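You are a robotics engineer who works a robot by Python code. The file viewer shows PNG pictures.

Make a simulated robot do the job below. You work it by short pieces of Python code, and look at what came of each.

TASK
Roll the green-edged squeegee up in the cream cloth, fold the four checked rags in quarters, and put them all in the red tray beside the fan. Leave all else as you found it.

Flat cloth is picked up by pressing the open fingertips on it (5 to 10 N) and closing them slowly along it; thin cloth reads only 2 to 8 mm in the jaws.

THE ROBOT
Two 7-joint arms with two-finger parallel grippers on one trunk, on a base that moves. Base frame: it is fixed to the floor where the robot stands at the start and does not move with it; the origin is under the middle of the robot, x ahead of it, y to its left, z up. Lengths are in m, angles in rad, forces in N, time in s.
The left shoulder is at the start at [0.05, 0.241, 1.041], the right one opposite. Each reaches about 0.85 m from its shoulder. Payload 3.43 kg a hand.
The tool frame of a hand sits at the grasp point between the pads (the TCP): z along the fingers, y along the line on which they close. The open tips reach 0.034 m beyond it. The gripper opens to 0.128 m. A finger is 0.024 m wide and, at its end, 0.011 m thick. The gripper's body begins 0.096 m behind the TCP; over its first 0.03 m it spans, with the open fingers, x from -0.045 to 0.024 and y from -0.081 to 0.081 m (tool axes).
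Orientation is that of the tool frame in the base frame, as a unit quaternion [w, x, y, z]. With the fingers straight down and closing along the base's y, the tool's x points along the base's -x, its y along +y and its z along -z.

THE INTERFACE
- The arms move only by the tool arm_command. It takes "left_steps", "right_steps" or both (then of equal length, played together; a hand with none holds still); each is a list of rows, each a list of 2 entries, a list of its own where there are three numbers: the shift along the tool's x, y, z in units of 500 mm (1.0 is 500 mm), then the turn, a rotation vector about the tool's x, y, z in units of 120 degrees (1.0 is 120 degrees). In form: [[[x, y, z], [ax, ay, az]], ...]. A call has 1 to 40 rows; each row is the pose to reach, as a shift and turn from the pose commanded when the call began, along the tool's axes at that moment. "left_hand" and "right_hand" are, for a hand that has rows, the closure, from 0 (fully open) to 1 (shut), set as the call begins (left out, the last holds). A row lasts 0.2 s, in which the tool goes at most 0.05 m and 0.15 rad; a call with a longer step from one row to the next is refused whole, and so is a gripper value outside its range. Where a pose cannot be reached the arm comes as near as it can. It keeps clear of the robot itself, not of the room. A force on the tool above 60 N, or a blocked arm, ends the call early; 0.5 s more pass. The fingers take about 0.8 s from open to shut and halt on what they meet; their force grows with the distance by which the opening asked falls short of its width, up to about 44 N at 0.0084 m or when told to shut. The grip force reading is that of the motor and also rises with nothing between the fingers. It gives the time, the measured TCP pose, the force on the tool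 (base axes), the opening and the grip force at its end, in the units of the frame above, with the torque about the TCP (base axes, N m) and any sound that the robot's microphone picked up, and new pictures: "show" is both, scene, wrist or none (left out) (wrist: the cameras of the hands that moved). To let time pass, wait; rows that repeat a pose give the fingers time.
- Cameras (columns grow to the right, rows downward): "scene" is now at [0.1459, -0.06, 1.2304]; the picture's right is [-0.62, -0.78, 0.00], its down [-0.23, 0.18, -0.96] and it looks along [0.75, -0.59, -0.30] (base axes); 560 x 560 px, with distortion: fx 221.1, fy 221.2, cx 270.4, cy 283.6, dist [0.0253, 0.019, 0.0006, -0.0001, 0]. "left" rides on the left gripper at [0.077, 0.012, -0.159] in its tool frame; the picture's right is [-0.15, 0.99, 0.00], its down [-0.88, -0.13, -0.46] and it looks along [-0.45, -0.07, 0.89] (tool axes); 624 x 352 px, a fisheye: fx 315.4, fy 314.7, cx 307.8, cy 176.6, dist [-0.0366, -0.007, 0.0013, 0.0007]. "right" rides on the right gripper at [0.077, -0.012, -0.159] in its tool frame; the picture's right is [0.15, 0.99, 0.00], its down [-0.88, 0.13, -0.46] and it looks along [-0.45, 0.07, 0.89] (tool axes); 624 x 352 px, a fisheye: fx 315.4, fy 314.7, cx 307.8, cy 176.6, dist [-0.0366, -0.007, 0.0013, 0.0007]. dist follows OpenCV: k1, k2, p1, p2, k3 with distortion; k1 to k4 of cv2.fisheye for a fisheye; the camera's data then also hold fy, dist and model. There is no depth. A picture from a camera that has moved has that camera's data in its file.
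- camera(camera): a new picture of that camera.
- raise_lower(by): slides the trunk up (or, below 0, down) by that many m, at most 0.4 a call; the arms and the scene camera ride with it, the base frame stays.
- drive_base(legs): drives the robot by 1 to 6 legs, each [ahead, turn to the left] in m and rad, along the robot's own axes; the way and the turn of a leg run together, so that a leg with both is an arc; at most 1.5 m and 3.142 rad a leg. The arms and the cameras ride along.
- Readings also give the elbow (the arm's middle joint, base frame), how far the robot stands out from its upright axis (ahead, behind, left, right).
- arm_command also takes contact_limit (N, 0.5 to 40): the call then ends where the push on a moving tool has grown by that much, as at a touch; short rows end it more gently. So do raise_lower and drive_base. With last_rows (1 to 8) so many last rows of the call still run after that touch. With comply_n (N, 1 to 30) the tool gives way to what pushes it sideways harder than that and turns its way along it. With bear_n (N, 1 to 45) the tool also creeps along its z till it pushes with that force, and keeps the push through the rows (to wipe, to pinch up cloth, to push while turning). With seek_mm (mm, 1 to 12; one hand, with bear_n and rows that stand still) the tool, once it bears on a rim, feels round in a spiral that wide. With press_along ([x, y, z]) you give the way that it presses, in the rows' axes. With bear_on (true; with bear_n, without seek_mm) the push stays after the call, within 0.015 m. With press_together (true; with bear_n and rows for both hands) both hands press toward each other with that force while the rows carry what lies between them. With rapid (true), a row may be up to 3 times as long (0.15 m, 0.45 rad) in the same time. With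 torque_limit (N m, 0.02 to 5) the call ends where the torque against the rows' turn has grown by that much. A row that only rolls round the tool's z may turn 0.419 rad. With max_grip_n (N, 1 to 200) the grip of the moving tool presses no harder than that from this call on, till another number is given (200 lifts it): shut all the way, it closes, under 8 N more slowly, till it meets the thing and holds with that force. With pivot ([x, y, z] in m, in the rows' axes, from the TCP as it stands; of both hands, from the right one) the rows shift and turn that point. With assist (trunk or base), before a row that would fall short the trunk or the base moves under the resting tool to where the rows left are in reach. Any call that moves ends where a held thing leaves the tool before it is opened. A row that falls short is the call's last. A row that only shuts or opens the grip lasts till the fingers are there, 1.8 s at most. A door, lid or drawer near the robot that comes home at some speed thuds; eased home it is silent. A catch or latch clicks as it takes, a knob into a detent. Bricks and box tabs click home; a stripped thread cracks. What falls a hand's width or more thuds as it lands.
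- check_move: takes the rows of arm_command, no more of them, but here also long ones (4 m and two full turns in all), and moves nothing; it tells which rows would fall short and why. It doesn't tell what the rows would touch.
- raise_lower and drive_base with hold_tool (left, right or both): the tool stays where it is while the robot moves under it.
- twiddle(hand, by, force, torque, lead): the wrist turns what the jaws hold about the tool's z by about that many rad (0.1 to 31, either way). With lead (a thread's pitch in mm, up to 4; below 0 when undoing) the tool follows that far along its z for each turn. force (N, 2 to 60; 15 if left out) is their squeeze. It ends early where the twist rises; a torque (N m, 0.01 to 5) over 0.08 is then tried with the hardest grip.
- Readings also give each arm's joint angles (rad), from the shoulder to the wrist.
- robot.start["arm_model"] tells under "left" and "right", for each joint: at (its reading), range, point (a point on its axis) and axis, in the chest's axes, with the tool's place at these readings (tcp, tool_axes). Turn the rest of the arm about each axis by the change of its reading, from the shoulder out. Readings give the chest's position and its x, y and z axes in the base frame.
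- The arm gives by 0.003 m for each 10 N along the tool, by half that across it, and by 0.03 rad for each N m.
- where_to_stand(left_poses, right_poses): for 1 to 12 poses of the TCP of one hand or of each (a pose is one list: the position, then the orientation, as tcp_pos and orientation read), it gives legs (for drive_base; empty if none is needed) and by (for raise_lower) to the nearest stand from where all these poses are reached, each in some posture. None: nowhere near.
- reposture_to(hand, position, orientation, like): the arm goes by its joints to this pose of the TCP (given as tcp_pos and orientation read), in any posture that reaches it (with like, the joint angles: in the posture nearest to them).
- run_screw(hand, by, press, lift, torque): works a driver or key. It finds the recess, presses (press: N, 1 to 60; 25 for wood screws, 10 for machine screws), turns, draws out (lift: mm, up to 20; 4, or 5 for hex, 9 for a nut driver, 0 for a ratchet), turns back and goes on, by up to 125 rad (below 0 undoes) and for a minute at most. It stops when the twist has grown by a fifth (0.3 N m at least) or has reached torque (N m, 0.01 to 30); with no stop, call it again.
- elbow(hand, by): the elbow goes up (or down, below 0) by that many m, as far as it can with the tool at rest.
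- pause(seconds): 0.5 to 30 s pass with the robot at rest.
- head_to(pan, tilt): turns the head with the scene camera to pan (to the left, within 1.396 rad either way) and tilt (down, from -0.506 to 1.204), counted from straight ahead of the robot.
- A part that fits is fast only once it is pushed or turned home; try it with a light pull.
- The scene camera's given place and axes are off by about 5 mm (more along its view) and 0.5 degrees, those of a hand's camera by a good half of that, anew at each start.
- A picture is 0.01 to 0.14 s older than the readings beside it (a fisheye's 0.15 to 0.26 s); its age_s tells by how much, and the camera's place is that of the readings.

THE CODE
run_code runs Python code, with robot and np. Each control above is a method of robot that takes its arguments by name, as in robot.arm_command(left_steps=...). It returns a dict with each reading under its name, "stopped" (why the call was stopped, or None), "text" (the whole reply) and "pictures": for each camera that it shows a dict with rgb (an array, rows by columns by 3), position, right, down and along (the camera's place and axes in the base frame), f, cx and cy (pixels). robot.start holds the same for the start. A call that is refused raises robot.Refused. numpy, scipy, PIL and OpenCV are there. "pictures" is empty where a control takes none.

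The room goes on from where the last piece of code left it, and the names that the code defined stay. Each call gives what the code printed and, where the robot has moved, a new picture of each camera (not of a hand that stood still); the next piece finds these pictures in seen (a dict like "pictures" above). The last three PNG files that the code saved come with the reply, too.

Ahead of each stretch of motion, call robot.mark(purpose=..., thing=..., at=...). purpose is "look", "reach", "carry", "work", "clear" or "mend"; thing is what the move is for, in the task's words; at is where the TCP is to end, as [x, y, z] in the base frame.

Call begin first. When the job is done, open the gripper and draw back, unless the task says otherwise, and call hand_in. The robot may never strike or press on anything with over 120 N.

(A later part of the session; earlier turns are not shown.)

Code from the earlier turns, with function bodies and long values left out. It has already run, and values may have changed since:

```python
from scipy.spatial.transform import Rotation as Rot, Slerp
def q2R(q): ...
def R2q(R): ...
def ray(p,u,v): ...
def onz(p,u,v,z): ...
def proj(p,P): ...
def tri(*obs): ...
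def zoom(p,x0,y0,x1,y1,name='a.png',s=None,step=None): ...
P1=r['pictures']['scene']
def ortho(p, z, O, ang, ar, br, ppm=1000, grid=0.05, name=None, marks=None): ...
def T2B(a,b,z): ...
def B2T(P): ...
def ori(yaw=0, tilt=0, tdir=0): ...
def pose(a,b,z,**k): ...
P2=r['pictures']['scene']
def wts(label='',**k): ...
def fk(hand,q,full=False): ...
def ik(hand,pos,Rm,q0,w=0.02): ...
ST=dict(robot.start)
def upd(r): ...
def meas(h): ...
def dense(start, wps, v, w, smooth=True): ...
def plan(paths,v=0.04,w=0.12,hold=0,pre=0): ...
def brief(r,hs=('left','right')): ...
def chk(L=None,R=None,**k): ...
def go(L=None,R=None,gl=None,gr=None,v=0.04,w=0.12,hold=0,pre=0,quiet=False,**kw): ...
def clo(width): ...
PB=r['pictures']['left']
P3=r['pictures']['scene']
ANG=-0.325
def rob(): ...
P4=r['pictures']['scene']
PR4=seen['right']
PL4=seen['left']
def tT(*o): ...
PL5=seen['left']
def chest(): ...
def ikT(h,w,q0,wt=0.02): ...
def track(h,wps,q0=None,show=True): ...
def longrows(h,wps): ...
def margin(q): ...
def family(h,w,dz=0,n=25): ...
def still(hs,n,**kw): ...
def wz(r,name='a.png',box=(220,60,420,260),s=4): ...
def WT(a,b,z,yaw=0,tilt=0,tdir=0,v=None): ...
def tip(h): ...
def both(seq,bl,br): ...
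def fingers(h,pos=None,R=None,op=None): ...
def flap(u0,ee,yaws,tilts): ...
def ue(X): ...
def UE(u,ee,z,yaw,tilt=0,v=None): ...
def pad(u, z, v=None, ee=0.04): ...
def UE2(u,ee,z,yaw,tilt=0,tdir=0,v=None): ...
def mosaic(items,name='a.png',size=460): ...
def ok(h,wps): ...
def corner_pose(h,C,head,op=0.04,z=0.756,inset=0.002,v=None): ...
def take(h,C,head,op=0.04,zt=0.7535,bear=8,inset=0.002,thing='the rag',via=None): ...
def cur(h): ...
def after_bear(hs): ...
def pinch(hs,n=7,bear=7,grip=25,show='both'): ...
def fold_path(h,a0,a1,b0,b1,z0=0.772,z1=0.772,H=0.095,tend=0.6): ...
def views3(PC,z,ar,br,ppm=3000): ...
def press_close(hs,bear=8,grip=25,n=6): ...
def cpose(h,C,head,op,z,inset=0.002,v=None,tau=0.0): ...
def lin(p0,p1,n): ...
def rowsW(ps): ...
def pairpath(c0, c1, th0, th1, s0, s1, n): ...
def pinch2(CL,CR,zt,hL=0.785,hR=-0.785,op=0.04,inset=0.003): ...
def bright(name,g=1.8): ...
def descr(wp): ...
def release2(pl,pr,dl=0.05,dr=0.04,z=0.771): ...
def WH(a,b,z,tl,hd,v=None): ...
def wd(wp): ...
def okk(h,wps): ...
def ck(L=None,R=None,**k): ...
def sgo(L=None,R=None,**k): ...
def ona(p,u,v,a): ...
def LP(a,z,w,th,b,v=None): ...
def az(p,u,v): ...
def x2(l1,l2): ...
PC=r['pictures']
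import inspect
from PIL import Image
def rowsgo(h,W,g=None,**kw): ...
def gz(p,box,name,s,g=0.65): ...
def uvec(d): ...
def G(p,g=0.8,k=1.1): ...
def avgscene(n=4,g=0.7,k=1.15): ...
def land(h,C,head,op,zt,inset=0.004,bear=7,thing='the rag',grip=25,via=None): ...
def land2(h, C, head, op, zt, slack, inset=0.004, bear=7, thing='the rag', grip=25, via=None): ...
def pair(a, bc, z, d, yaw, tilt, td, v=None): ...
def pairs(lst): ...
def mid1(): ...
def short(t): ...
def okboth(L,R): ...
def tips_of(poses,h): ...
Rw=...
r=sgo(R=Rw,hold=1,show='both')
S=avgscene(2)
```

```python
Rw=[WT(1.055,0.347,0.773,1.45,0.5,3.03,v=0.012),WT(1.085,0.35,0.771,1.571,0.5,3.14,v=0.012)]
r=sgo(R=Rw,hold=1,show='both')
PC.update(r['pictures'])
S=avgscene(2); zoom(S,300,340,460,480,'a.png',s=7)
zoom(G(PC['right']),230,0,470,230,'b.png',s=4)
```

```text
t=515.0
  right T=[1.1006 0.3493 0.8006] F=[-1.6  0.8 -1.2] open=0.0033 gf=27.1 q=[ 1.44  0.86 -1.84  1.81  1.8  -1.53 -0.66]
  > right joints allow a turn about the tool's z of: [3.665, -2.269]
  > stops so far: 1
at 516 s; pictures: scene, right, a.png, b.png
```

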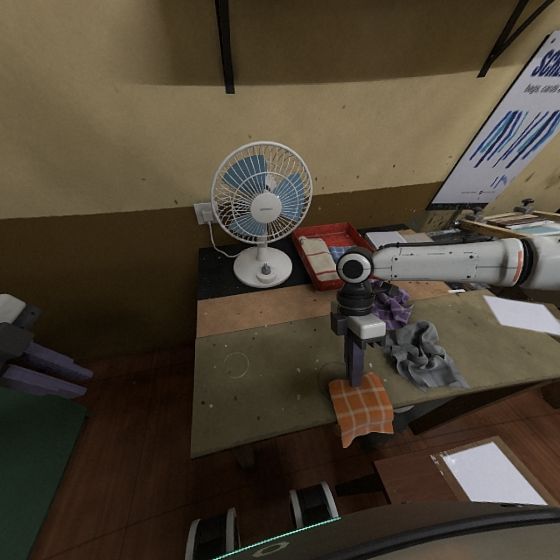

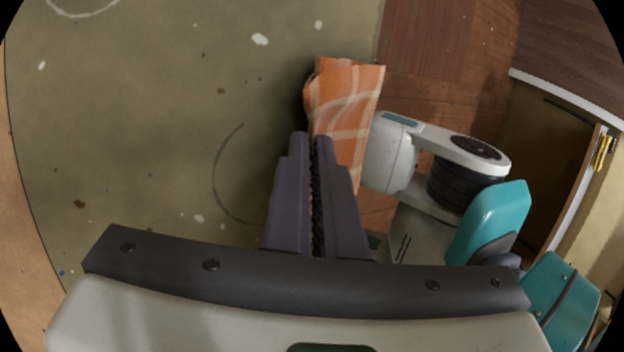

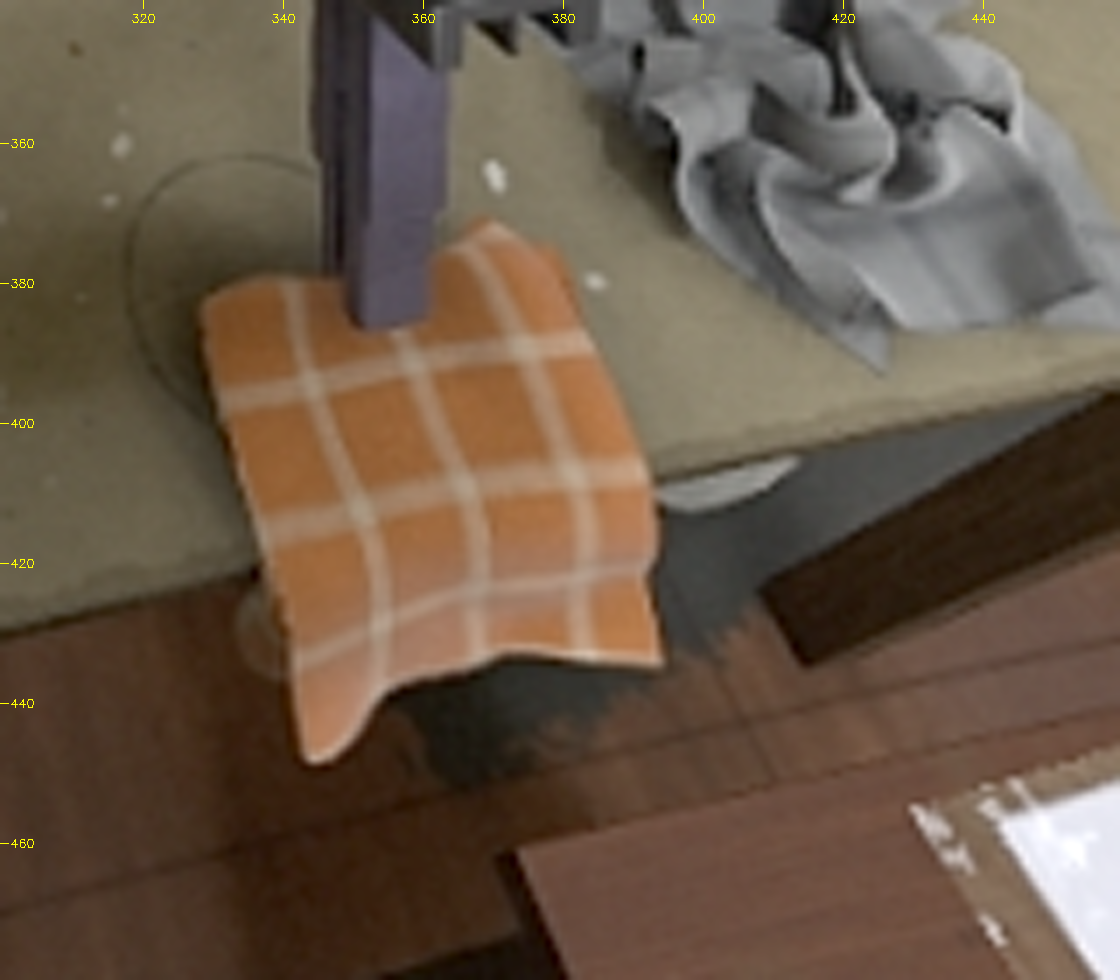

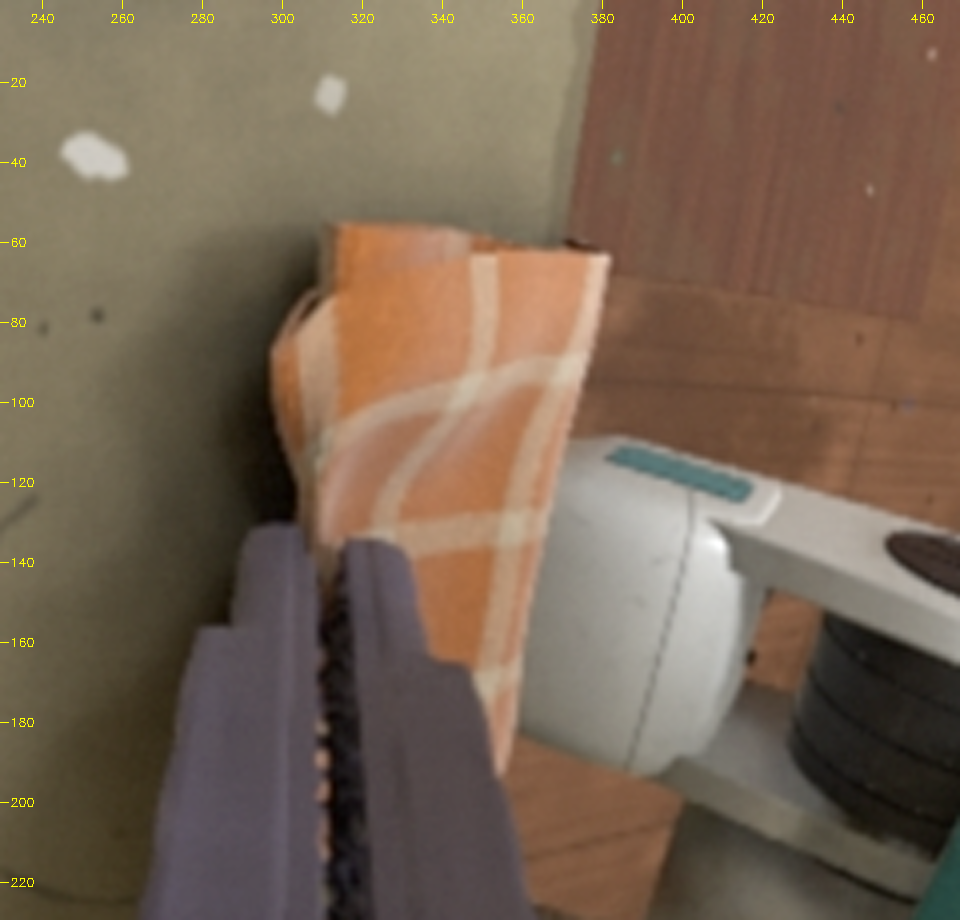

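```python
Rw=[WT(1.109,0.347,0.767,1.571,0.52,3.14,v=0.012)]
r=sgo(R=Rw,quiet=True)
robot.mark(purpose='clear',thing='the orange checked rag',at=list(map(float,T2B(1.18,0.34,0.86))))
Rw=[WT(1.112,0.347,0.768,1.571,0.52,3.14,v=0.003),WT(1.15,0.347,0.769,1.571,0.45,3.14,v=0.012),WT(1.17,0.345,0.79,1.571,0.25,3.14,v=0.02),WT(1.19,0.335,0.83,1.65,0.15,0.4,v=0.03)]
r=sgo(R=Rw,gr=clo(0.016),max_grip_n=200,pre=2,hold=1,show='both')
PC.update(r['pictures'])
S=avgscene(3)
ortho(S,0.757,(0,0),ANG,(0.95,1.20),(0.22,0.48),3800,0.02,'a.png')
ortho(G(PC['right']),0.757,(0,0),ANG,(0.95,1.20),(0.22,0.48),3800,0.02,'b.png')
```

```text
t=520.7
  right T=[1.1844 0.3325 0.8637] F=[-1.6  1.5 -2.8] open=0.0163 gf=0.0 q=[ 1.58  1.11 -1.75  2.13  1.4  -1.3  -0.61]
  > right joints allow a turn about the tool's z of: [3.491, -2.269]
  > stops so far: 1
at 521 s; pictures: scene, right, a.png, b.png
```

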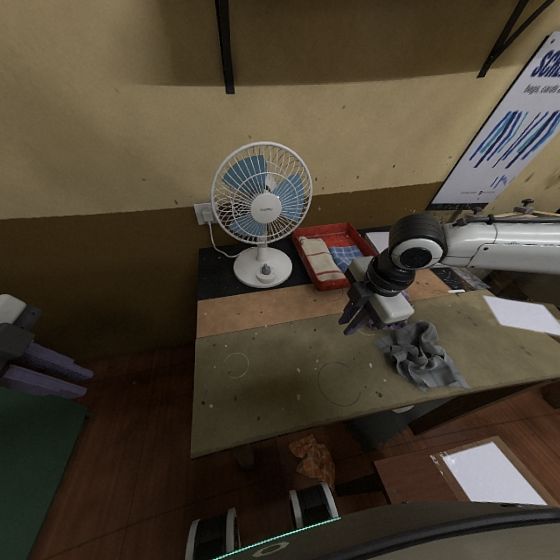

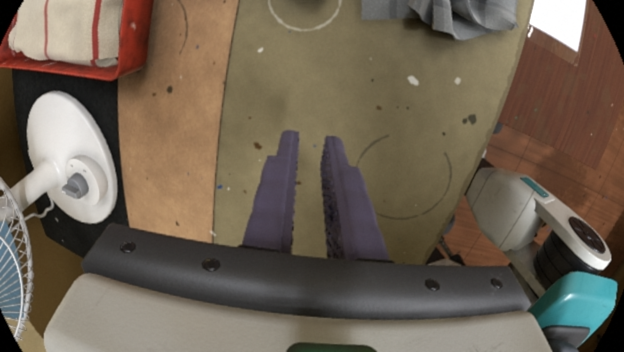

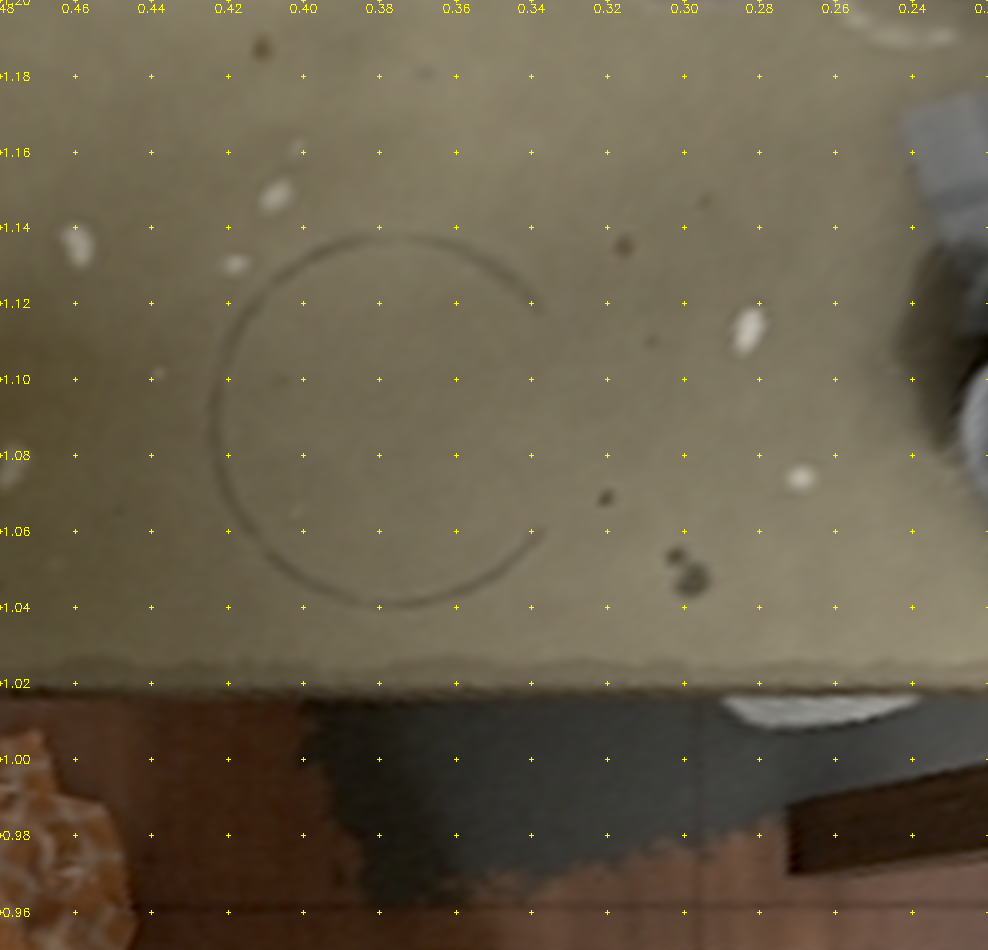

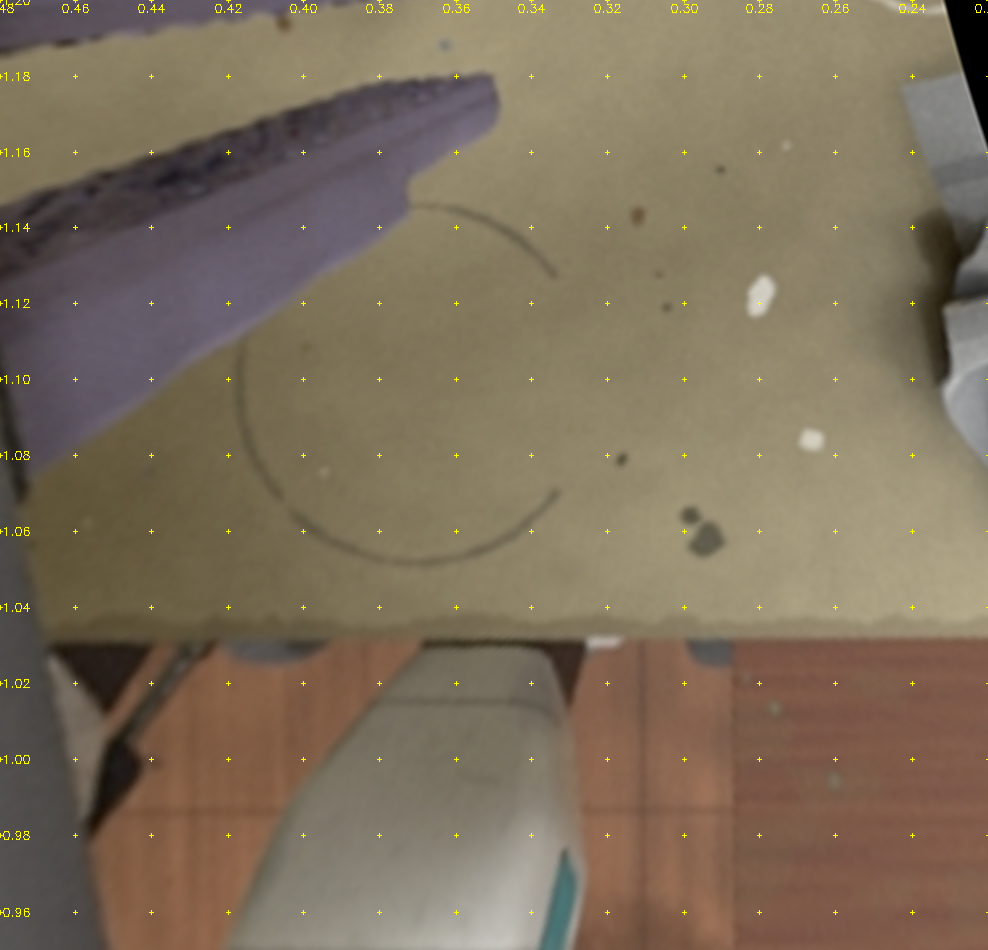

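```python
zoom(S,230,390,420,560,'a.png',s=6)
s=PC['scene']
for uv in [(290,445),(312,434),(328,452),(335,470),(330,490),(298,472),(315,458),(310,488),(291,492),(333,490),(212,515),(245,470),(375,462),(336,487)]:
    print(uv,np.round(B2T(onz(s,*uv,0.01)),3))
print({k:(v if k not in('pictures','text','arm_model') else '..') for k,v in robot.start.items()})
print(robot.start['text'][:3000])
r=robot.camera(camera='scene'); print(r['text'])
```

```text
(290, 445) [1.098 0.442 0.01 ]
(312, 434) [1.118 0.327 0.01 ]
(328, 452) [1.041 0.278 0.01 ]
(335, 470) [0.979 0.272 0.01 ]
(330, 490) [0.926 0.318 0.01 ]
(298, 472) [1.003 0.432 0.01 ]
(315, 458) [1.032 0.344 0.01 ]
(310, 488) [0.947 0.397 0.01 ]
(291, 492) [0.951 0.478 0.01 ]
(333, 490) [0.924 0.306 0.01 ]
(212, 515) [0.956 0.797 0.01 ]
(245, 470) [1.055 0.657 0.01 ]
(375, 462) [0.972 0.088 0.01 ]
(336, 487) [0.93 0.29 0.01]
{'stopped': None, 'text': '..', 'time': 0.0, 'left_tcp_pos': [0.4779, 0.0132, 0.9856], 'left_orientation': [0.0, -0.001, 1.0, 0.0], 'left_wrist_force': [0.0, 0.0, 0.0], 'left_moment': [0.0, 0.0, 0.0], 'left_opening': 0.128, 'left_grip_force': 0.1, 'left_joint angles': [2.037, 0.155, -1.674, 1.253, 2.018, -1.688, 1.101], 'left_elbow': [0.327, 0.27, 1.178], 'right_tcp_pos': [0.358, -0.3607, 0.971], 'right_orientation': [0.0, 0.001, 1.0, -0.001], 'right_wrist_force': [0.0, 0.0, 0.0], 'right_moment': [0.0, 0.0, 0.0], 'right_opening': 0.128, 'right_grip_force': 0.0, 'right_joint angles': [-0.206, 2.056, 0.494, 1.974, -1.035, 1.604, -2.557], 'right_elbow': [0.098, -0.511, 1.187], 'trunk travel left (down, up)': [-0.212, 0.189], 'robot x, y, heading': [0.0014, -0.004, 0.002], 'stands out': [0.52, 0.28, 0.33, 0.58], 'chest position': [-0.0001, -0.0, 1.0406], 'chest axes': [[1.0, 0.0, 0.0], [0.0, 1.0, 0.0], [0.0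, 0.0, 1.0]], 'head pan, tilt': [-0.668, 0.3], 'pictures': '..', 'arm_model': '..'}
time: 0.0
left_tcp_pos: [0.4779, 0.0132, 0.9856]
left_orientation: [0.0, -0.001, 1.0, 0.0]
left_wrist_force: [0.0, 0.0, 0.0]
left_moment: [0.0, 0.0, 0.0]
left_opening: 0.128
left_grip_force: 0.1
left_joint angles: [2.037, 0.155, -1.674, 1.253, 2.018, -1.688, 1.101]
left_elbow: [0.327, 0.27, 1.178]
right_tcp_pos: [0.358, -0.3607, 0.971]
right_orientation: [0.0, 0.001, 1.0, -0.001]
right_wrist_force: [0.0, 0.0, 0.0]
right_moment: [0.0, 0.0, 0.0]
right_opening: 0.128
right_grip_force: 0.0
right_joint angles: [-0.206, 2.056, 0.494, 1.974, -1.035, 1.604, -2.557]
right_elbow: [0.098, -0.511, 1.187]
trunk travel left (down, up): [-0.212, 0.189]
robot x, y, heading: [0.0014, -0.004, 0.002]
stands out: [0.52, 0.28, 0.33, 0.58]
chest position: [-0.0001, -0.0, 1.0406]
chest axes: [[1.0, 0.0, 0.0], [0.0, 1.0, 0.0], [0.0, 0.0, 1.0]]
head pan, tilt: [-0.668, 0.3]
taken
at 521 s; pictures: a.png
```

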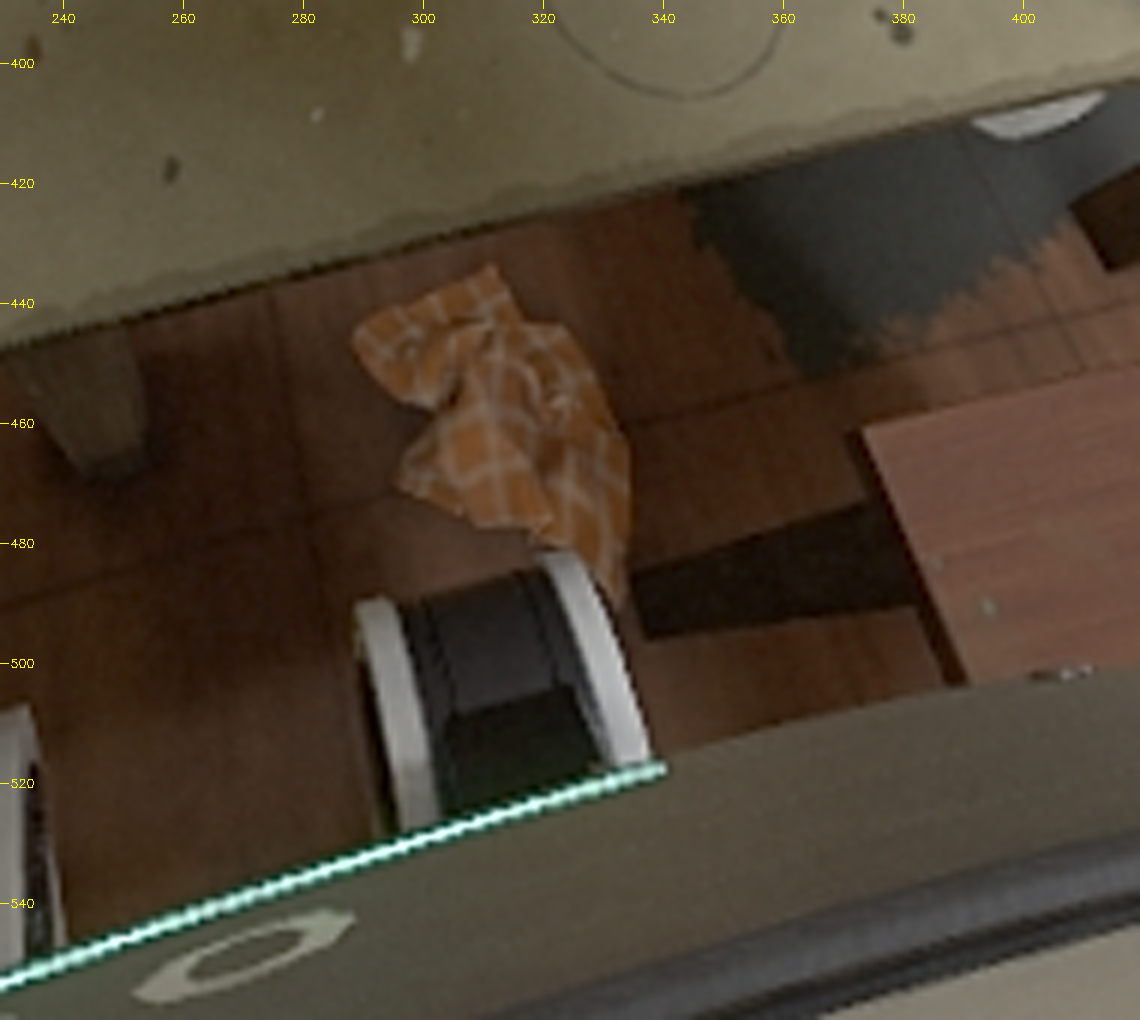

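```python
def qpose(w):
    q=w[1].as_quat(); return list(map(float,w[0]))+[float(q[3]),float(q[0]),float(q[1]),float(q[2])]
for (a,b,z,yaw,tl,td) in [(1.03,0.345,0.01,1.571,0,0),(1.03,0.345,0.01,1.571,0.25,0),(1.0,0.38,0.01,0,0.2,0),(1.0,0.38,0.02,1.571,0.2,0)]:
    w=WT(a,b,z,yaw,tl,td)
    for h in('right','left'):
        try:
            r=robot.where_to_stand(**{h+'_poses':[qpose(w)]}); print(h,(a,b,z,yaw,tl),short(r['text']))
        except Exception as e: print(h,'err',e)
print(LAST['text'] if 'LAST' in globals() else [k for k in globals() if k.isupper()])
```

```text
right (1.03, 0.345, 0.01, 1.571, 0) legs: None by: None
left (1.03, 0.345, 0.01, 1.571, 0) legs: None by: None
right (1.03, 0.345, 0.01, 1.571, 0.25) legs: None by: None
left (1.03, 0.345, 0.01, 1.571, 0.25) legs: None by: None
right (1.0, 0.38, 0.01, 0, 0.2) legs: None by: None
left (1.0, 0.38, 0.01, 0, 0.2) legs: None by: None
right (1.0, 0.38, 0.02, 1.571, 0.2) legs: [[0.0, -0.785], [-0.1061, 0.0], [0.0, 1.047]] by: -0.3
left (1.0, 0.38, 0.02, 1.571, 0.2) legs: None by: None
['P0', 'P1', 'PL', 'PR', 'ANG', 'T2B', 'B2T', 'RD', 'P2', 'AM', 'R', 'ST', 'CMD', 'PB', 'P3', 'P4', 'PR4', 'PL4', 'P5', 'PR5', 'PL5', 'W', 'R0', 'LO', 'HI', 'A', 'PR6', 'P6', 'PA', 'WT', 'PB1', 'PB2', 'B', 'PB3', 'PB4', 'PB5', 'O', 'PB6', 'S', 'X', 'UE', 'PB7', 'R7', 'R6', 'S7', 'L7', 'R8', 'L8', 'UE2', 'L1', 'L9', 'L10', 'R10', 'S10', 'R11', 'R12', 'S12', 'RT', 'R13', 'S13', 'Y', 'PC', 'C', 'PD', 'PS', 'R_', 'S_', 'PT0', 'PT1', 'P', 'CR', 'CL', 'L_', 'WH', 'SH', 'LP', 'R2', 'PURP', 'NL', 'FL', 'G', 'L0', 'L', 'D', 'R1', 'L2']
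at 521 s; pictures: scene
```

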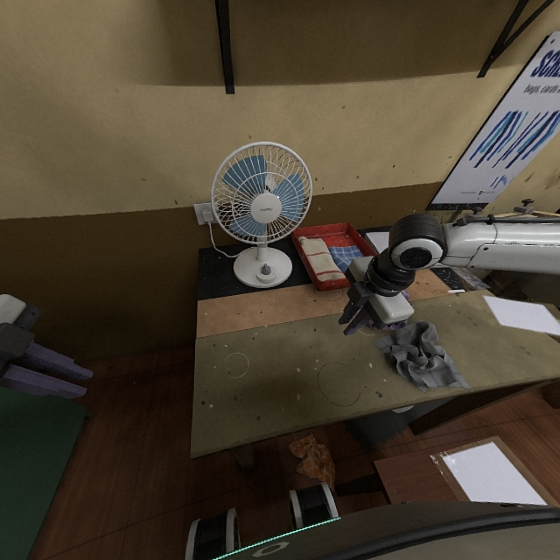

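```python
print({k:v for k,v in ST.items() if k not in('pictures','text')})
import json
print(json.dumps(robot.start['arm_model']['right']))
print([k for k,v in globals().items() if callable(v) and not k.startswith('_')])
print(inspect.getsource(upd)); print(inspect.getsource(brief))
```

```text
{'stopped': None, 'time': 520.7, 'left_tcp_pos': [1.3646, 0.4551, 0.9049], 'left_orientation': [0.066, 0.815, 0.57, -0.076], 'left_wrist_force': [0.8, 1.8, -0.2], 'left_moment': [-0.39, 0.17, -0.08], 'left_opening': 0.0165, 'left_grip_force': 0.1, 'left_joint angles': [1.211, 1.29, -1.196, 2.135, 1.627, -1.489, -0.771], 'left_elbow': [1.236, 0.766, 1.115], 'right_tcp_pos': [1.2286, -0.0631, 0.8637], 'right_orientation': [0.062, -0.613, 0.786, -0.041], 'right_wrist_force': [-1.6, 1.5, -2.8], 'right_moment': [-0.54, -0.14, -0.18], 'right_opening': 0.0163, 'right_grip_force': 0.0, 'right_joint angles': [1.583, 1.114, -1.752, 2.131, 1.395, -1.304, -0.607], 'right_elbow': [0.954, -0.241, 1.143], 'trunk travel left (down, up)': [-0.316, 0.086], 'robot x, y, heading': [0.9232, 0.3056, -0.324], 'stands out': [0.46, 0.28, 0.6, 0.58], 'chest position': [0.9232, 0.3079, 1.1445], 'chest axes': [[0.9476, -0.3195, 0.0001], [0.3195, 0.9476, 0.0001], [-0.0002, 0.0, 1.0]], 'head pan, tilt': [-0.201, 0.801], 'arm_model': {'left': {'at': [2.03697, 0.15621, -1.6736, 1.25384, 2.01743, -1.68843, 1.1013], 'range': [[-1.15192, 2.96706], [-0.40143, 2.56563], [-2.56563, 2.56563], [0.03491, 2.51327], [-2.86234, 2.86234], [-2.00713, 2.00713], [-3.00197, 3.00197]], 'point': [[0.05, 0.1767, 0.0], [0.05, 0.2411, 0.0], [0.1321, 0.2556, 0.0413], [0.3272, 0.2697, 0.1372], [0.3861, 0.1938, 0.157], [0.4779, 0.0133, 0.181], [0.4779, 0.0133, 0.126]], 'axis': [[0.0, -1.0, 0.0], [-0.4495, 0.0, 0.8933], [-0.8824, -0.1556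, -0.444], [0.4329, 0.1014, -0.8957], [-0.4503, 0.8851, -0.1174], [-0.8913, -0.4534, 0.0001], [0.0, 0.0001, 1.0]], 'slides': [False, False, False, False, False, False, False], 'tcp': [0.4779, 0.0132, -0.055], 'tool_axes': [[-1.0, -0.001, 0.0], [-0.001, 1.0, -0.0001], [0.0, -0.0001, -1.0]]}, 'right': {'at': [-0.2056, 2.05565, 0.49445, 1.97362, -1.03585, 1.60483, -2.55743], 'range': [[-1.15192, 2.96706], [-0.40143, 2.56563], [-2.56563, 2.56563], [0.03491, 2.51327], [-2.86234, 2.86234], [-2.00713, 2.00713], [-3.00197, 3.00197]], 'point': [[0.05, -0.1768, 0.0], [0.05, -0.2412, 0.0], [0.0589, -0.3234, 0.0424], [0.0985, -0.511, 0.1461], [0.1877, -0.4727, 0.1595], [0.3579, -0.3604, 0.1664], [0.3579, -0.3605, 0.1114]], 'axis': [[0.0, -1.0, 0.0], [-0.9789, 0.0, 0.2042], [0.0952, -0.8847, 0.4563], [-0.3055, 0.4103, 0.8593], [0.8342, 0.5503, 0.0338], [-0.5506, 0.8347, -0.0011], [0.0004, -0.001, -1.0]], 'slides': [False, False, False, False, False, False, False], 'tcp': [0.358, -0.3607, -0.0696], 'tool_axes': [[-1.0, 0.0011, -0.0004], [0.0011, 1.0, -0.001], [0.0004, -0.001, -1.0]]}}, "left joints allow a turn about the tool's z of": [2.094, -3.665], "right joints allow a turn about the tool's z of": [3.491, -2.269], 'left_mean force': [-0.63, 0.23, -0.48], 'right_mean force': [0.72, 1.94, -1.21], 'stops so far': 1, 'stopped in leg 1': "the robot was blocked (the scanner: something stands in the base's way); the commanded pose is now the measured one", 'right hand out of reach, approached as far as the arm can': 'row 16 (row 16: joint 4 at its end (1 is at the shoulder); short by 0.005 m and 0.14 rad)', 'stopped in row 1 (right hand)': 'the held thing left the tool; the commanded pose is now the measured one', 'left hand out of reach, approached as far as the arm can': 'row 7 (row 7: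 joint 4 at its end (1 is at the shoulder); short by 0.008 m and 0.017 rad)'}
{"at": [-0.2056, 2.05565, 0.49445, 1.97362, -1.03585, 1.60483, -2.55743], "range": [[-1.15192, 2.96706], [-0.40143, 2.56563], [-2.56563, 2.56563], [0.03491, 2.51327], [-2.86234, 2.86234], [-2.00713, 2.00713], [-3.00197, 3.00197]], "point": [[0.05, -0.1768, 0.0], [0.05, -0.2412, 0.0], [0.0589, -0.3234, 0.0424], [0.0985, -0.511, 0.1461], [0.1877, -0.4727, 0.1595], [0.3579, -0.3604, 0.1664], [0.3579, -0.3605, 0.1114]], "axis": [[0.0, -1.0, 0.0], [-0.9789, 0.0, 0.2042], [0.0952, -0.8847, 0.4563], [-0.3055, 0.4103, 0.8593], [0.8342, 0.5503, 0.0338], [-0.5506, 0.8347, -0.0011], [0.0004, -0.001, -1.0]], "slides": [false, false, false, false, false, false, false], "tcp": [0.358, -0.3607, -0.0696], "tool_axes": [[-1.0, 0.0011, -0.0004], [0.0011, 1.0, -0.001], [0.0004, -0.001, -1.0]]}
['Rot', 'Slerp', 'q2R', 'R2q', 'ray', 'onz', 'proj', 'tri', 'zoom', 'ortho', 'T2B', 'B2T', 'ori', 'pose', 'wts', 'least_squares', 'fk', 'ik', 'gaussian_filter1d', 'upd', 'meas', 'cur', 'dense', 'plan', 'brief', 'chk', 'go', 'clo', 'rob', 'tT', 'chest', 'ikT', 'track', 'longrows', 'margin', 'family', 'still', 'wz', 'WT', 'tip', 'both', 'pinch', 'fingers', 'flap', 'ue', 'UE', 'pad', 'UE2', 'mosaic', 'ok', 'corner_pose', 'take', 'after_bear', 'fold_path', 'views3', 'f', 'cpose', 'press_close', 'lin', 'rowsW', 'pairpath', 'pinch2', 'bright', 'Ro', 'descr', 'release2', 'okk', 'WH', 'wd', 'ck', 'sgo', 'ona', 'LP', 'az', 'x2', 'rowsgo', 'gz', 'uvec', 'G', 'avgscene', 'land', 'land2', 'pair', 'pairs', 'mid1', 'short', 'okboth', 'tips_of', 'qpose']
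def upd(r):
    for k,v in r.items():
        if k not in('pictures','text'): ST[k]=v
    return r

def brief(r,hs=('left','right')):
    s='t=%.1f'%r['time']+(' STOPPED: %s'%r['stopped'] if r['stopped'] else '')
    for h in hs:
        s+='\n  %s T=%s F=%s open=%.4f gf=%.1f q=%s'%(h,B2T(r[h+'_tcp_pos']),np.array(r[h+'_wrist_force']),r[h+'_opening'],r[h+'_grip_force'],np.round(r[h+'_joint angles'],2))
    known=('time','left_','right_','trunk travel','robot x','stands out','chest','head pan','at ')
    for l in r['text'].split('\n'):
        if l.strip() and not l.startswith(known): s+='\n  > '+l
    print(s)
at 521 s; pictures: none, as the robot has not moved
```

```python
r=robot.camera(camera='left'); PC['left']=r['pictures']['left']
zoom(G(PC['left'],0.55,1.2),0,0,624,352,'a.png',s=2)
r=robot.camera(camera='right'); PC['right']=r['pictures']['right']
zoom(G(PC['right'],0.7,1.1),400,0,624,352,'b.png',s=3)
def stand_of(legs):
    x,y,th=ST['robot x, y, heading']
    for d,t in legs:
        if abs(t)<1e-6: x+=d*np.cos(th); y+=d*np.sin(th)
        else:
            x+=d/t*(np.sin(th+t)-np.sin(th)); y+=-d/t*(np.cos(th+t)-np.cos(th)); th+=t
    return B2T(np.array([x,y,0]))[:2],th-ANG
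for z in (0.005,0.012,0.02,0.03):
  for tl in (0,0.15,0.3):
    for yaw in (0,1.571):
        w=WT(1.02,0.38,z,yaw,tl,0)
        r=robot.where_to_stand(right_poses=[qpose(w)])
        print(z,tl,yaw,r.get('by'),None if r.get('legs') is None else stand_of(r['legs']))
```

```text
0.005 0 0 None None
0.005 0 1.571 None None
0.005 0.15 0 None None
0.005 0.15 1.571 None None
0.005 0.3 0 None None
0.005 0.3 1.571 None None
0.012 0 0 None None
0.012 0 1.571 None None
0.012 0.15 0 None None
0.012 0.15 1.571 None None
0.012 0.3 0 None None
0.012 0.3 1.571 None None
0.02 0 0 None None
0.02 0 1.571 None None
0.02 0.15 0 -0.3 (array([0.7022, 0.6593]), 0.5249999999999999)
0.02 0.15 1.571 -0.3 (array([0.7022, 0.6593]), 0.5249999999999999)
0.02 0.3 0 -0.3 (array([0.7022, 0.6593]), 0.5249999999999999)
0.02 0.3 1.571 -0.3 (array([0.7022, 0.6593]), 0.5249999999999999)
0.03 0 0 -0.3 (array([0.7022, 0.6593]), 0.5249999999999999)
0.03 0 1.571 -0.3 (array([0.7022, 0.6593]), 0.5249999999999999)
0.03 0.15 0 -0.3 (array([0.7022, 0.6593]), 0.26299999999999996)
0.03 0.15 1.571 -0.3 (array([0.7022, 0.6593]), 0.26299999999999996)
0.03 0.3 0 -0.3 (array([0.7022, 0.6593]), 0.26299999999999996)
0.03 0.3 1.571 -0.3 (array([0.7022, 0.6593]), 0.26299999999999996)
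at 521 s; pictures: scene, a.png, b.png
```

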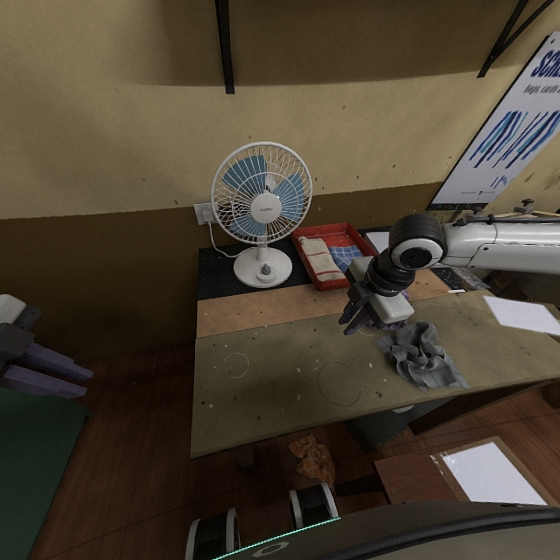

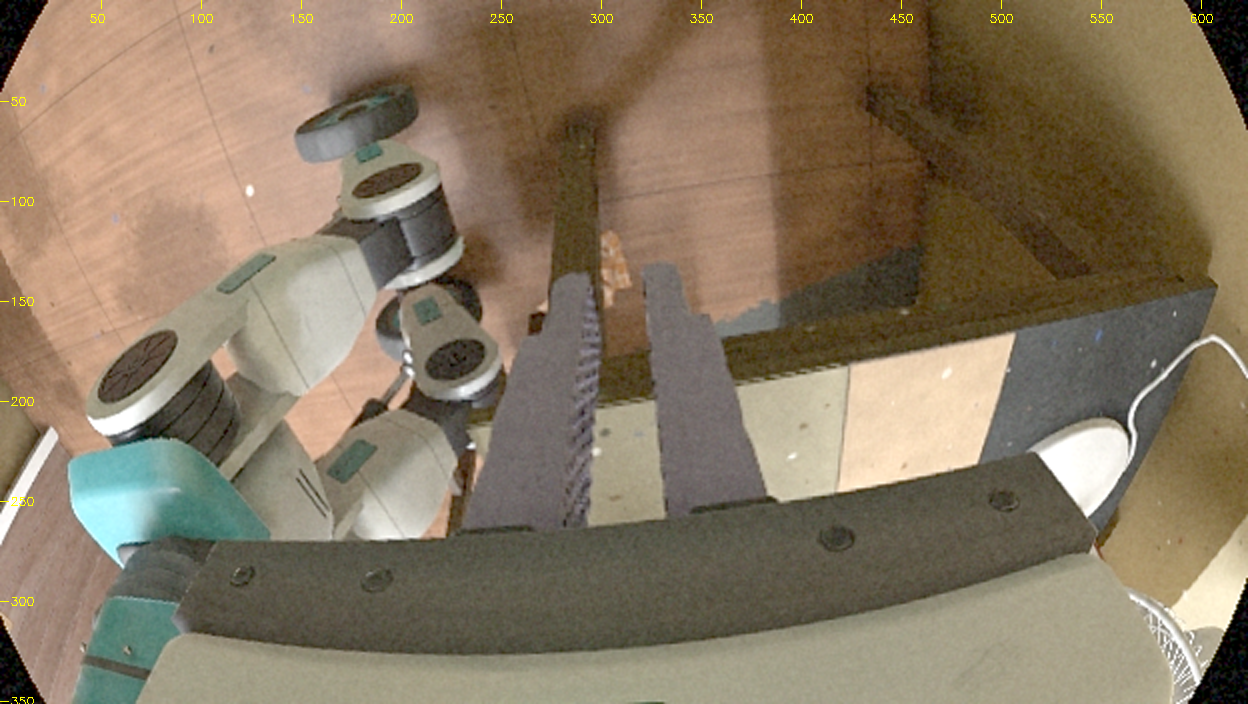

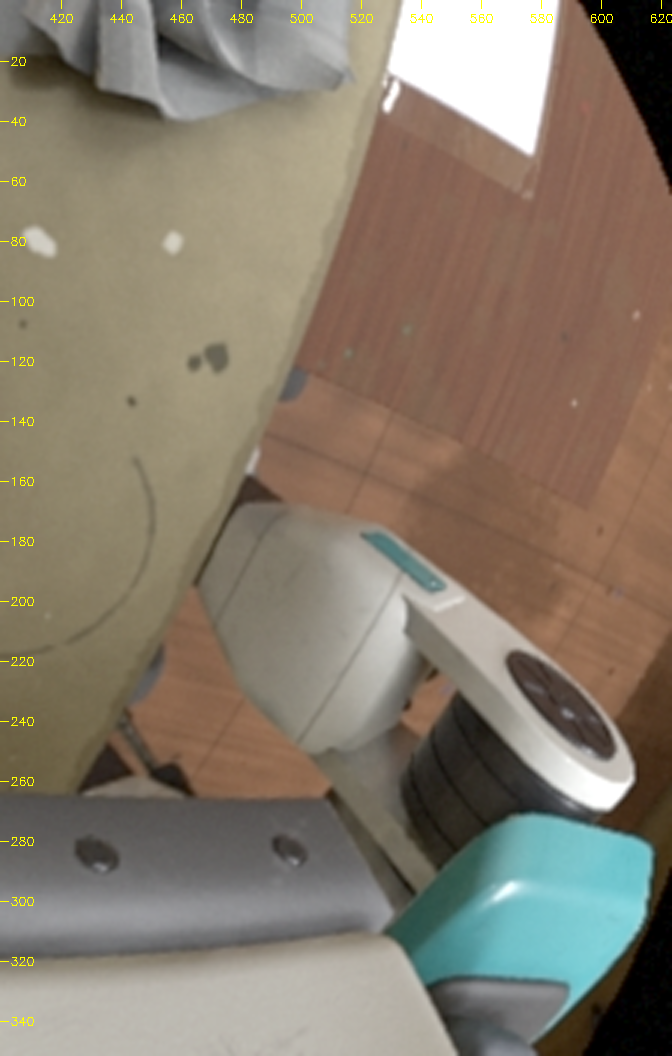

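```python
l=PC['left']; s=PC['scene']; rr=PC['right']
print('cams',B2T(l['position']),B2T(s['position']),B2T(rr['position']))
def onb(p,u,v,b):
    o=B2T(p['position']); x=B2T(onz(p,u,v,o[2]-0.3)); d=x-o; return o+d*(b-o[1])/d[1]
print('Lknee out',tT((l,193,89),(s,190,548)))
print('Rknee in',tT((l,228,178),(s,296,520)))
for z in (0.08,0.1,0.12): print('Lwheel',B2T(onz(l,178,59,z)),'Rwheel',B2T(onz(l,213,158,z)))
print('Lwheel ends',B2T(onz(l,149,70,0.1)),B2T(onz(l,206,50,0.1)))
for b in (0.76,0.78,0.8): print('Lhip',onb(l,69,183,b),'Lknee',onb(l,193,89,b))
for b in (0.37,0.39,0.41): print('Rhip',onb(rr,586,234,b))
print('bench leg foot',B2T(onz(l,291,68,0)),B2T(onz(l,284,64,0)),B2T(onz(l,298,64,0)),B2T(onz(s,246,470,0)))
print('bench rear leg',B2T(onz(l,437,48,0)))
for uv in [(400,168),(400,181),(400,176),(330,176),(330,190)]: print('apron',uv,[onb(l,*uv,b) for b in (0.703,0.68)])
for z in (0.55,0.6,0.65): print('stool',z,B2T(onz(s,374,461,z)),B2T(onz(s,495,437,z)),B2T(onz(s,390,503,z)),B2T(onz(rr,596,170,z)),B2T(onz(rr,499,121,z)))
print('stool foot',B2T(onz(s,335,485,0)),B2T(onz(s,337,495,0)))
for z in (0,0.7,0.9): print('green',z,B2T(onz(s,90,417,z)),B2T(onz(s,0,371,z)),B2T(onz(s,25,545,z)))
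```

```text
cams [1.1593 0.9731 1.0447] [0.928  0.57   1.2884] [1.1809 0.2469 1.0192]
Lknee out (array([0.9074, 0.7736, 0.4295]), [0.0007, 0.0007])
Rknee in (array([0.896 , 0.5055, 0.402 ]), [0.0032, 0.0032])
Lwheel [0.7466 0.7789 0.08  ] Rwheel [0.7413 0.3737 0.08  ]
Lwheel [0.7552 0.783  0.1   ] Rwheel [0.75   0.3861 0.1   ]
Lwheel [0.7638 0.787  0.12  ] Rwheel [0.7587 0.3986 0.12  ]
Lwheel ends [0.6406 0.7788 0.1   ] [0.855  0.7849 0.1   ]
Lhip [0.6949 0.76   0.6795] Lknee [0.889  0.76   0.3862]
Lhip [0.7385 0.78   0.7138] Lknee [0.9144 0.78   0.448 ]
Lhip [0.7821 0.8    0.748 ] Lknee [0.9398 0.8    0.5098]
Rhip [0.8024 0.37   0.7541]
Rhip [0.7409 0.39   0.711 ]
Rhip [0.6794 0.41   0.6679]
bench leg foot [1.0949 0.6303 0.    ] [1.0742 0.6497 0.    ] [1.1212 0.6403 0.    ] [1.0549 0.6538 0.    ]
bench rear leg [1.6298 0.6388 0.    ]
apron (400, 168) [array([1.2581, 0.703 , 0.7167]), array([1.2665, 0.68  , 0.6888])]
apron (400, 181) [array([1.2506, 0.703 , 0.743 ]), array([1.2583, 0.68  , 0.7173])]
apron (400, 176) [array([1.2533, 0.703 , 0.7332]), array([1.2614, 0.68  , 0.7067])]
apron (330, 176) [array([1.1612, 0.703 , 0.7093]), array([1.1613, 0.68  , 0.6807])]
apron (330, 190) [array([1.1582, 0.703 , 0.7379]), array([1.1581, 0.68  , 0.7118])]
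stool 0.55 [0.9553 0.2928 0.55  ] [ 0.951  -0.0477  0.55  ] [0.8846 0.2972 0.55  ] [0.6118 0.316  0.55  ] [0.9104 0.3172 0.55  ]
stool 0.6 [0.9535 0.3116 0.6   ] [ 0.9494 -0.0059  0.6   ] [0.8875 0.3156 0.6   ] [0.6725 0.3086 0.6   ] [0.9392 0.3097 0.6   ]
stool 0.65 [0.9516 0.3303 0.65  ] [0.9479 0.0359 0.65  ] [0.8904 0.3341 0.65  ] [0.7331 0.3012 0.65  ] [0.9681 0.3022 0.65  ]
stool foot [0.9362 0.2894 0.    ] [0.9082 0.2935 0.    ]
green 0 [1.4241 1.3881 0.    ] [1.7898 1.9314 0.    ] [1.0568 1.4363 0.    ]
green 0.7 [1.1546 0.9436 0.7   ] [1.3216 1.1917 0.7   ] [0.9868 0.9656 0.7   ]
green 0.9 [1.0776 0.8166 0.9   ] [1.1878 0.9804 0.9   ] [0.9668 0.8311 0.9   ]
at 521 s; pictures: none, as the robot has not moved
```

```python
for k,v in list(globals().items()):
    if isinstance(v,dict):
        if 'rgb' in v: print(k,v['rgb'].shape,np.round(B2T(v['position']),2),np.round(Rot.from_euler('z',-ANG).apply(v['along']),2))
        elif any(isinstance(x,dict) and 'rgb' in x for x in v.values()):
            for kk,x in v.items():
                if isinstance(x,dict) and 'rgb' in x: print(k,kk,np.round(B2T(x['position']),2),np.round(Rot.from_euler('z',-ANG).apply(x['along']),2))
for z in (0,0.75,0.9): print(z,B2T(onz(l,27,213,z)),B2T(onz(l,1,258,z)),B2T(onz(l,30,300,z)))
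```

```text
seen scene [0.93 0.57 1.29] [ 0.68 -0.14 -0.72]
seen right [1.18 0.25 1.02] [ 0.02  0.49 -0.87]
seen left [1.16 0.97 1.04] [-0.07 -0.62 -0.78]
s (560, 560, 3) [0.93 0.57 1.29] [ 0.68 -0.14 -0.72]
p (352, 624, 3) [1.34 0.1  1.04] [ 0.36  0.45 -0.81]
P0 scene [ 0.16 -0.01  1.23] [ 0.9  -0.32 -0.3 ]
P0 right [ 0.39 -0.26  1.13] [ 0.41  0.2  -0.89]
P0 left [0.37 0.15 1.14] [ 0.45  0.08 -0.89]
P1 (560, 560, 3) [0.14 0.08 1.22] [ 0.73  0.53 -0.44]
PL left [1.14 0.98 1.02] [-0.07 -0.63 -0.78]
PR right [1.16 0.45 1.06] [ 0.19  0.41 -0.89]
P2 (560, 560, 3) [0.12 0.03 1.16] [ 0.36  0.04 -0.93]
q (352, 624, 3) [1.34 0.1  1.04] [ 0.36  0.45 -0.81]
PB (352, 624, 3) [0.22 0.42 1.16] [-0.05 -0.09 -0.99]
P3 (560, 560, 3) [0.16 0.04 1.2 ] [ 0.8   0.18 -0.57]
Rr (352, 624, 3) [1.16 0.45 1.06] [ 0.19  0.41 -0.89]
P4 (560, 560, 3) [0.63 0.58 1.2 ] [ 0.82 -0.1  -0.57]
PR4 (352, 624, 3) [0.74 0.21 1.13] [ 0.45  0.05 -0.89]
PL4 (352, 624, 3) [0.82 0.91 1.17] [-0.08 -0.06 -0.99]
P5 (560, 560, 3) [0.93 0.57 1.19] [ 0.68 -0.14 -0.72]
PR5 (352, 624, 3) [1.06 0.21 1.13] [ 0.45  0.06 -0.89]
PL5 (352, 624, 3) [1.12 0.92 1.16] [-0.08 -0.07 -0.99]
PR6 (352, 624, 3) [ 1.11 -0.05  1.08] [ 0.44  0.12 -0.89]
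P6 (560, 560, 3) [0.93 0.57 1.26] [ 0.68 -0.14 -0.72]
PA scene [0.93 0.57 1.27] [ 0.68 -0.14 -0.72]
PA right [1.07 0.4  0.98] [-0.06  0.44 -0.89]
PA left [1.07 0.73 0.98] [-0.07 -0.45 -0.89]
PB1 scene [0.93 0.57 1.27] [ 0.68 -0.14 -0.72]
PB1 right [1.07 0.4  0.95] [-0.06  0.45 -0.89]
PB1 left [1.07 0.73 0.95] [-0.06 -0.45 -0.89]
PB2 scene [0.93 0.57 1.27] [ 0.68 -0.14 -0.72]
PB2 right [1.31 0.4  0.98] [ 0.07  0.45 -0.89]
PB2 left [1.31 0.73 0.98] [ 0.06 -0.46 -0.89]
PB3 scene [0.93 0.57 1.27] [ 0.68 -0.14 -0.72]
PB3 right [1.35 0.4  0.97] [-0.07  0.45 -0.89]
PB3 left [1.35 0.73 0.97] [-0.07 -0.46 -0.89]
PB4 scene [0.93 0.57 1.25] [ 0.68 -0.14 -0.72]
PB4 right [1.31 0.38 0.94] [ 0.12  0.45 -0.89]
PB4 left [1.37 0.7  0.94] [ 0.13 -0.44 -0.89]
PB5 scene [0.93 0.57 1.25] [ 0.68 -0.14 -0.72]
PB5 right [1.29 0.39 0.94] [ 0.12  0.44 -0.89]
pl_ (352, 624, 3) [1.37 0.7  0.94] [ 0.13 -0.44 -0.89]
pr_ (352, 624, 3) [1.29 0.39 0.94] [ 0.12  0.44 -0.89]
PB6 scene [0.93 0.57 1.25] [ 0.68 -0.14 -0.72]
PB6 right [1.15 0.42 1.03] [ 0.19  0.41 -0.89]
PB6 left [1.21 0.77 0.97] [ 0.13 -0.49 -0.86]
r0 (560, 560, 3) [0.93 0.57 1.25] [ 0.68 -0.14 -0.72]
S (560, 560, 3) [0.93 0.57 1.29] [ 0.68 -0.14 -0.72]
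PB7 scene [0.93 0.57 1.25] [ 0.68 -0.14 -0.72]
PB7 right [1.13 0.48 1.02] [ 0.04  0.46 -0.89]
R7 (352, 624, 3) [1.13 0.48 1.02] [ 0.04  0.46 -0.89]
R6 (352, 624, 3) [1.15 0.42 1.03] [ 0.19  0.41 -0.89]
S7 (560, 560, 3) [0.93 0.57 1.25] [ 0.68 -0.14 -0.72]
L7 (352, 624, 3) [1.21 0.77 0.97] [ 0.13 -0.49 -0.86]
R8 (352, 624, 3) [1.11 0.5  0.96] [ 0.47  0.3  -0.83]
L8 (352, 624, 3) [1.21 0.77 0.97] [ 0.13 -0.49 -0.86]
L9 (352, 624, 3) [1.32 0.76 0.9 ] [-0.48 -0.64 -0.6 ]
L10 (352, 624, 3) [1.29 0.72 1.03] [-0.34 -0.31 -0.89]
R10 (352, 624, 3) [1.08 0.34 1.05] [ 0.22  0.4  -0.89]
S10 (560, 560, 3) [0.93 0.57 1.25] [ 0.68 -0.14 -0.72]
R11 (352, 624, 3) [1.07 0.21 1.03] [ 0.31  0.62 -0.72]
R12 (352, 624, 3) [1.07 0.21 1.03] [ 0.31  0.62 -0.72]
S12 (560, 560, 3) [0.93 0.57 1.25] [ 0.68 -0.14 -0.72]
RT (352, 624, 3) [1.31 0.22 0.98] [ 0.79  0.06 -0.6 ]
R13 (352, 624, 3) [1.09 0.32 1.09] [ 0.45  0.07 -0.89]
S13 (560, 560, 3) [0.93 0.57 1.25] [ 0.68 -0.14 -0.72]
PC scene [0.93 0.57 1.29] [ 0.68 -0.14 -0.72]
PC right [1.18 0.25 1.02] [ 0.02  0.49 -0.87]
PC left [1.16 0.97 1.04] [-0.07 -0.62 -0.78]
PD scene [0.93 0.57 1.29] [ 0.68 -0.14 -0.72]
PD right [1.16 0.45 1.06] [ 0.19  0.41 -0.89]
PS scene [0.93 0.57 1.29] [ 0.68 -0.14 -0.72]
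R_ (352, 624, 3) [1.41 0.09 0.93] [ 0.71  0.45 -0.55]
S_ (560, 560, 3) [0.93 0.57 1.29] [ 0.68 -0.14 -0.72]
PT0 scene [0.93 0.57 1.29] [ 0.68 -0.14 -0.72]
PT0 right [1.33 0.16 0.96] [ 0.85  0.06 -0.52]
PT1 scene [0.93 0.57 1.29] [ 0.68 -0.14 -0.72]
PT1 right [1.35 0.2  0.88] [ 0.87  0.06 -0.5 ]
L_ (352, 624, 3) [1.17 0.99 1.03] [-0.07 -0.62 -0.78]
PURP (352, 624, 3) [1.34 0.1  1.04] [ 0.36  0.45 -0.81]
l (352, 624, 3) [1.16 0.97 1.04] [-0.07 -0.62 -0.78]
rr (352, 624, 3) [1.18 0.25 1.02] [ 0.02  0.49 -0.87]
0 [-0.8218  0.2263  0.    ] [-2.0877 -0.246   0.    ] [-2.4875 -1.0266  0.    ]
0.75 [0.6004 0.7624 0.75  ] [0.2433 0.6292 0.75  ] [0.1305 0.409  0.75  ]
0.9 [0.8849 0.8697 0.9   ] [0.7095 0.8042 0.9   ] [0.6542 0.6961 0.9   ]
at 521 s; pictures: none, as the robot has not moved
```

```python
a=np.hstack([G(P3,0.6)['rgb'],G(P4,0.6)['rgb']]); b=np.hstack([G(P1,0.6)['rgb'],G(P2,0.6)['rgb']])
Image.fromarray(np.vstack([a,b])).save('a.png')
Image.fromarray(np.vstack([np.hstack([G(PL4,0.6)['rgb'],G(PR4,0.6)['rgb']]),np.hstack([G(PB,0.6)['rgb'],G(PL5,0.6)['rgb']])])).save('b.png')
zoom(G(P4,0.55,1.2),130,230,500,520,'c.png',s=3)
```

```text
at 521 s; pictures: a.png, b.png, c.png
```

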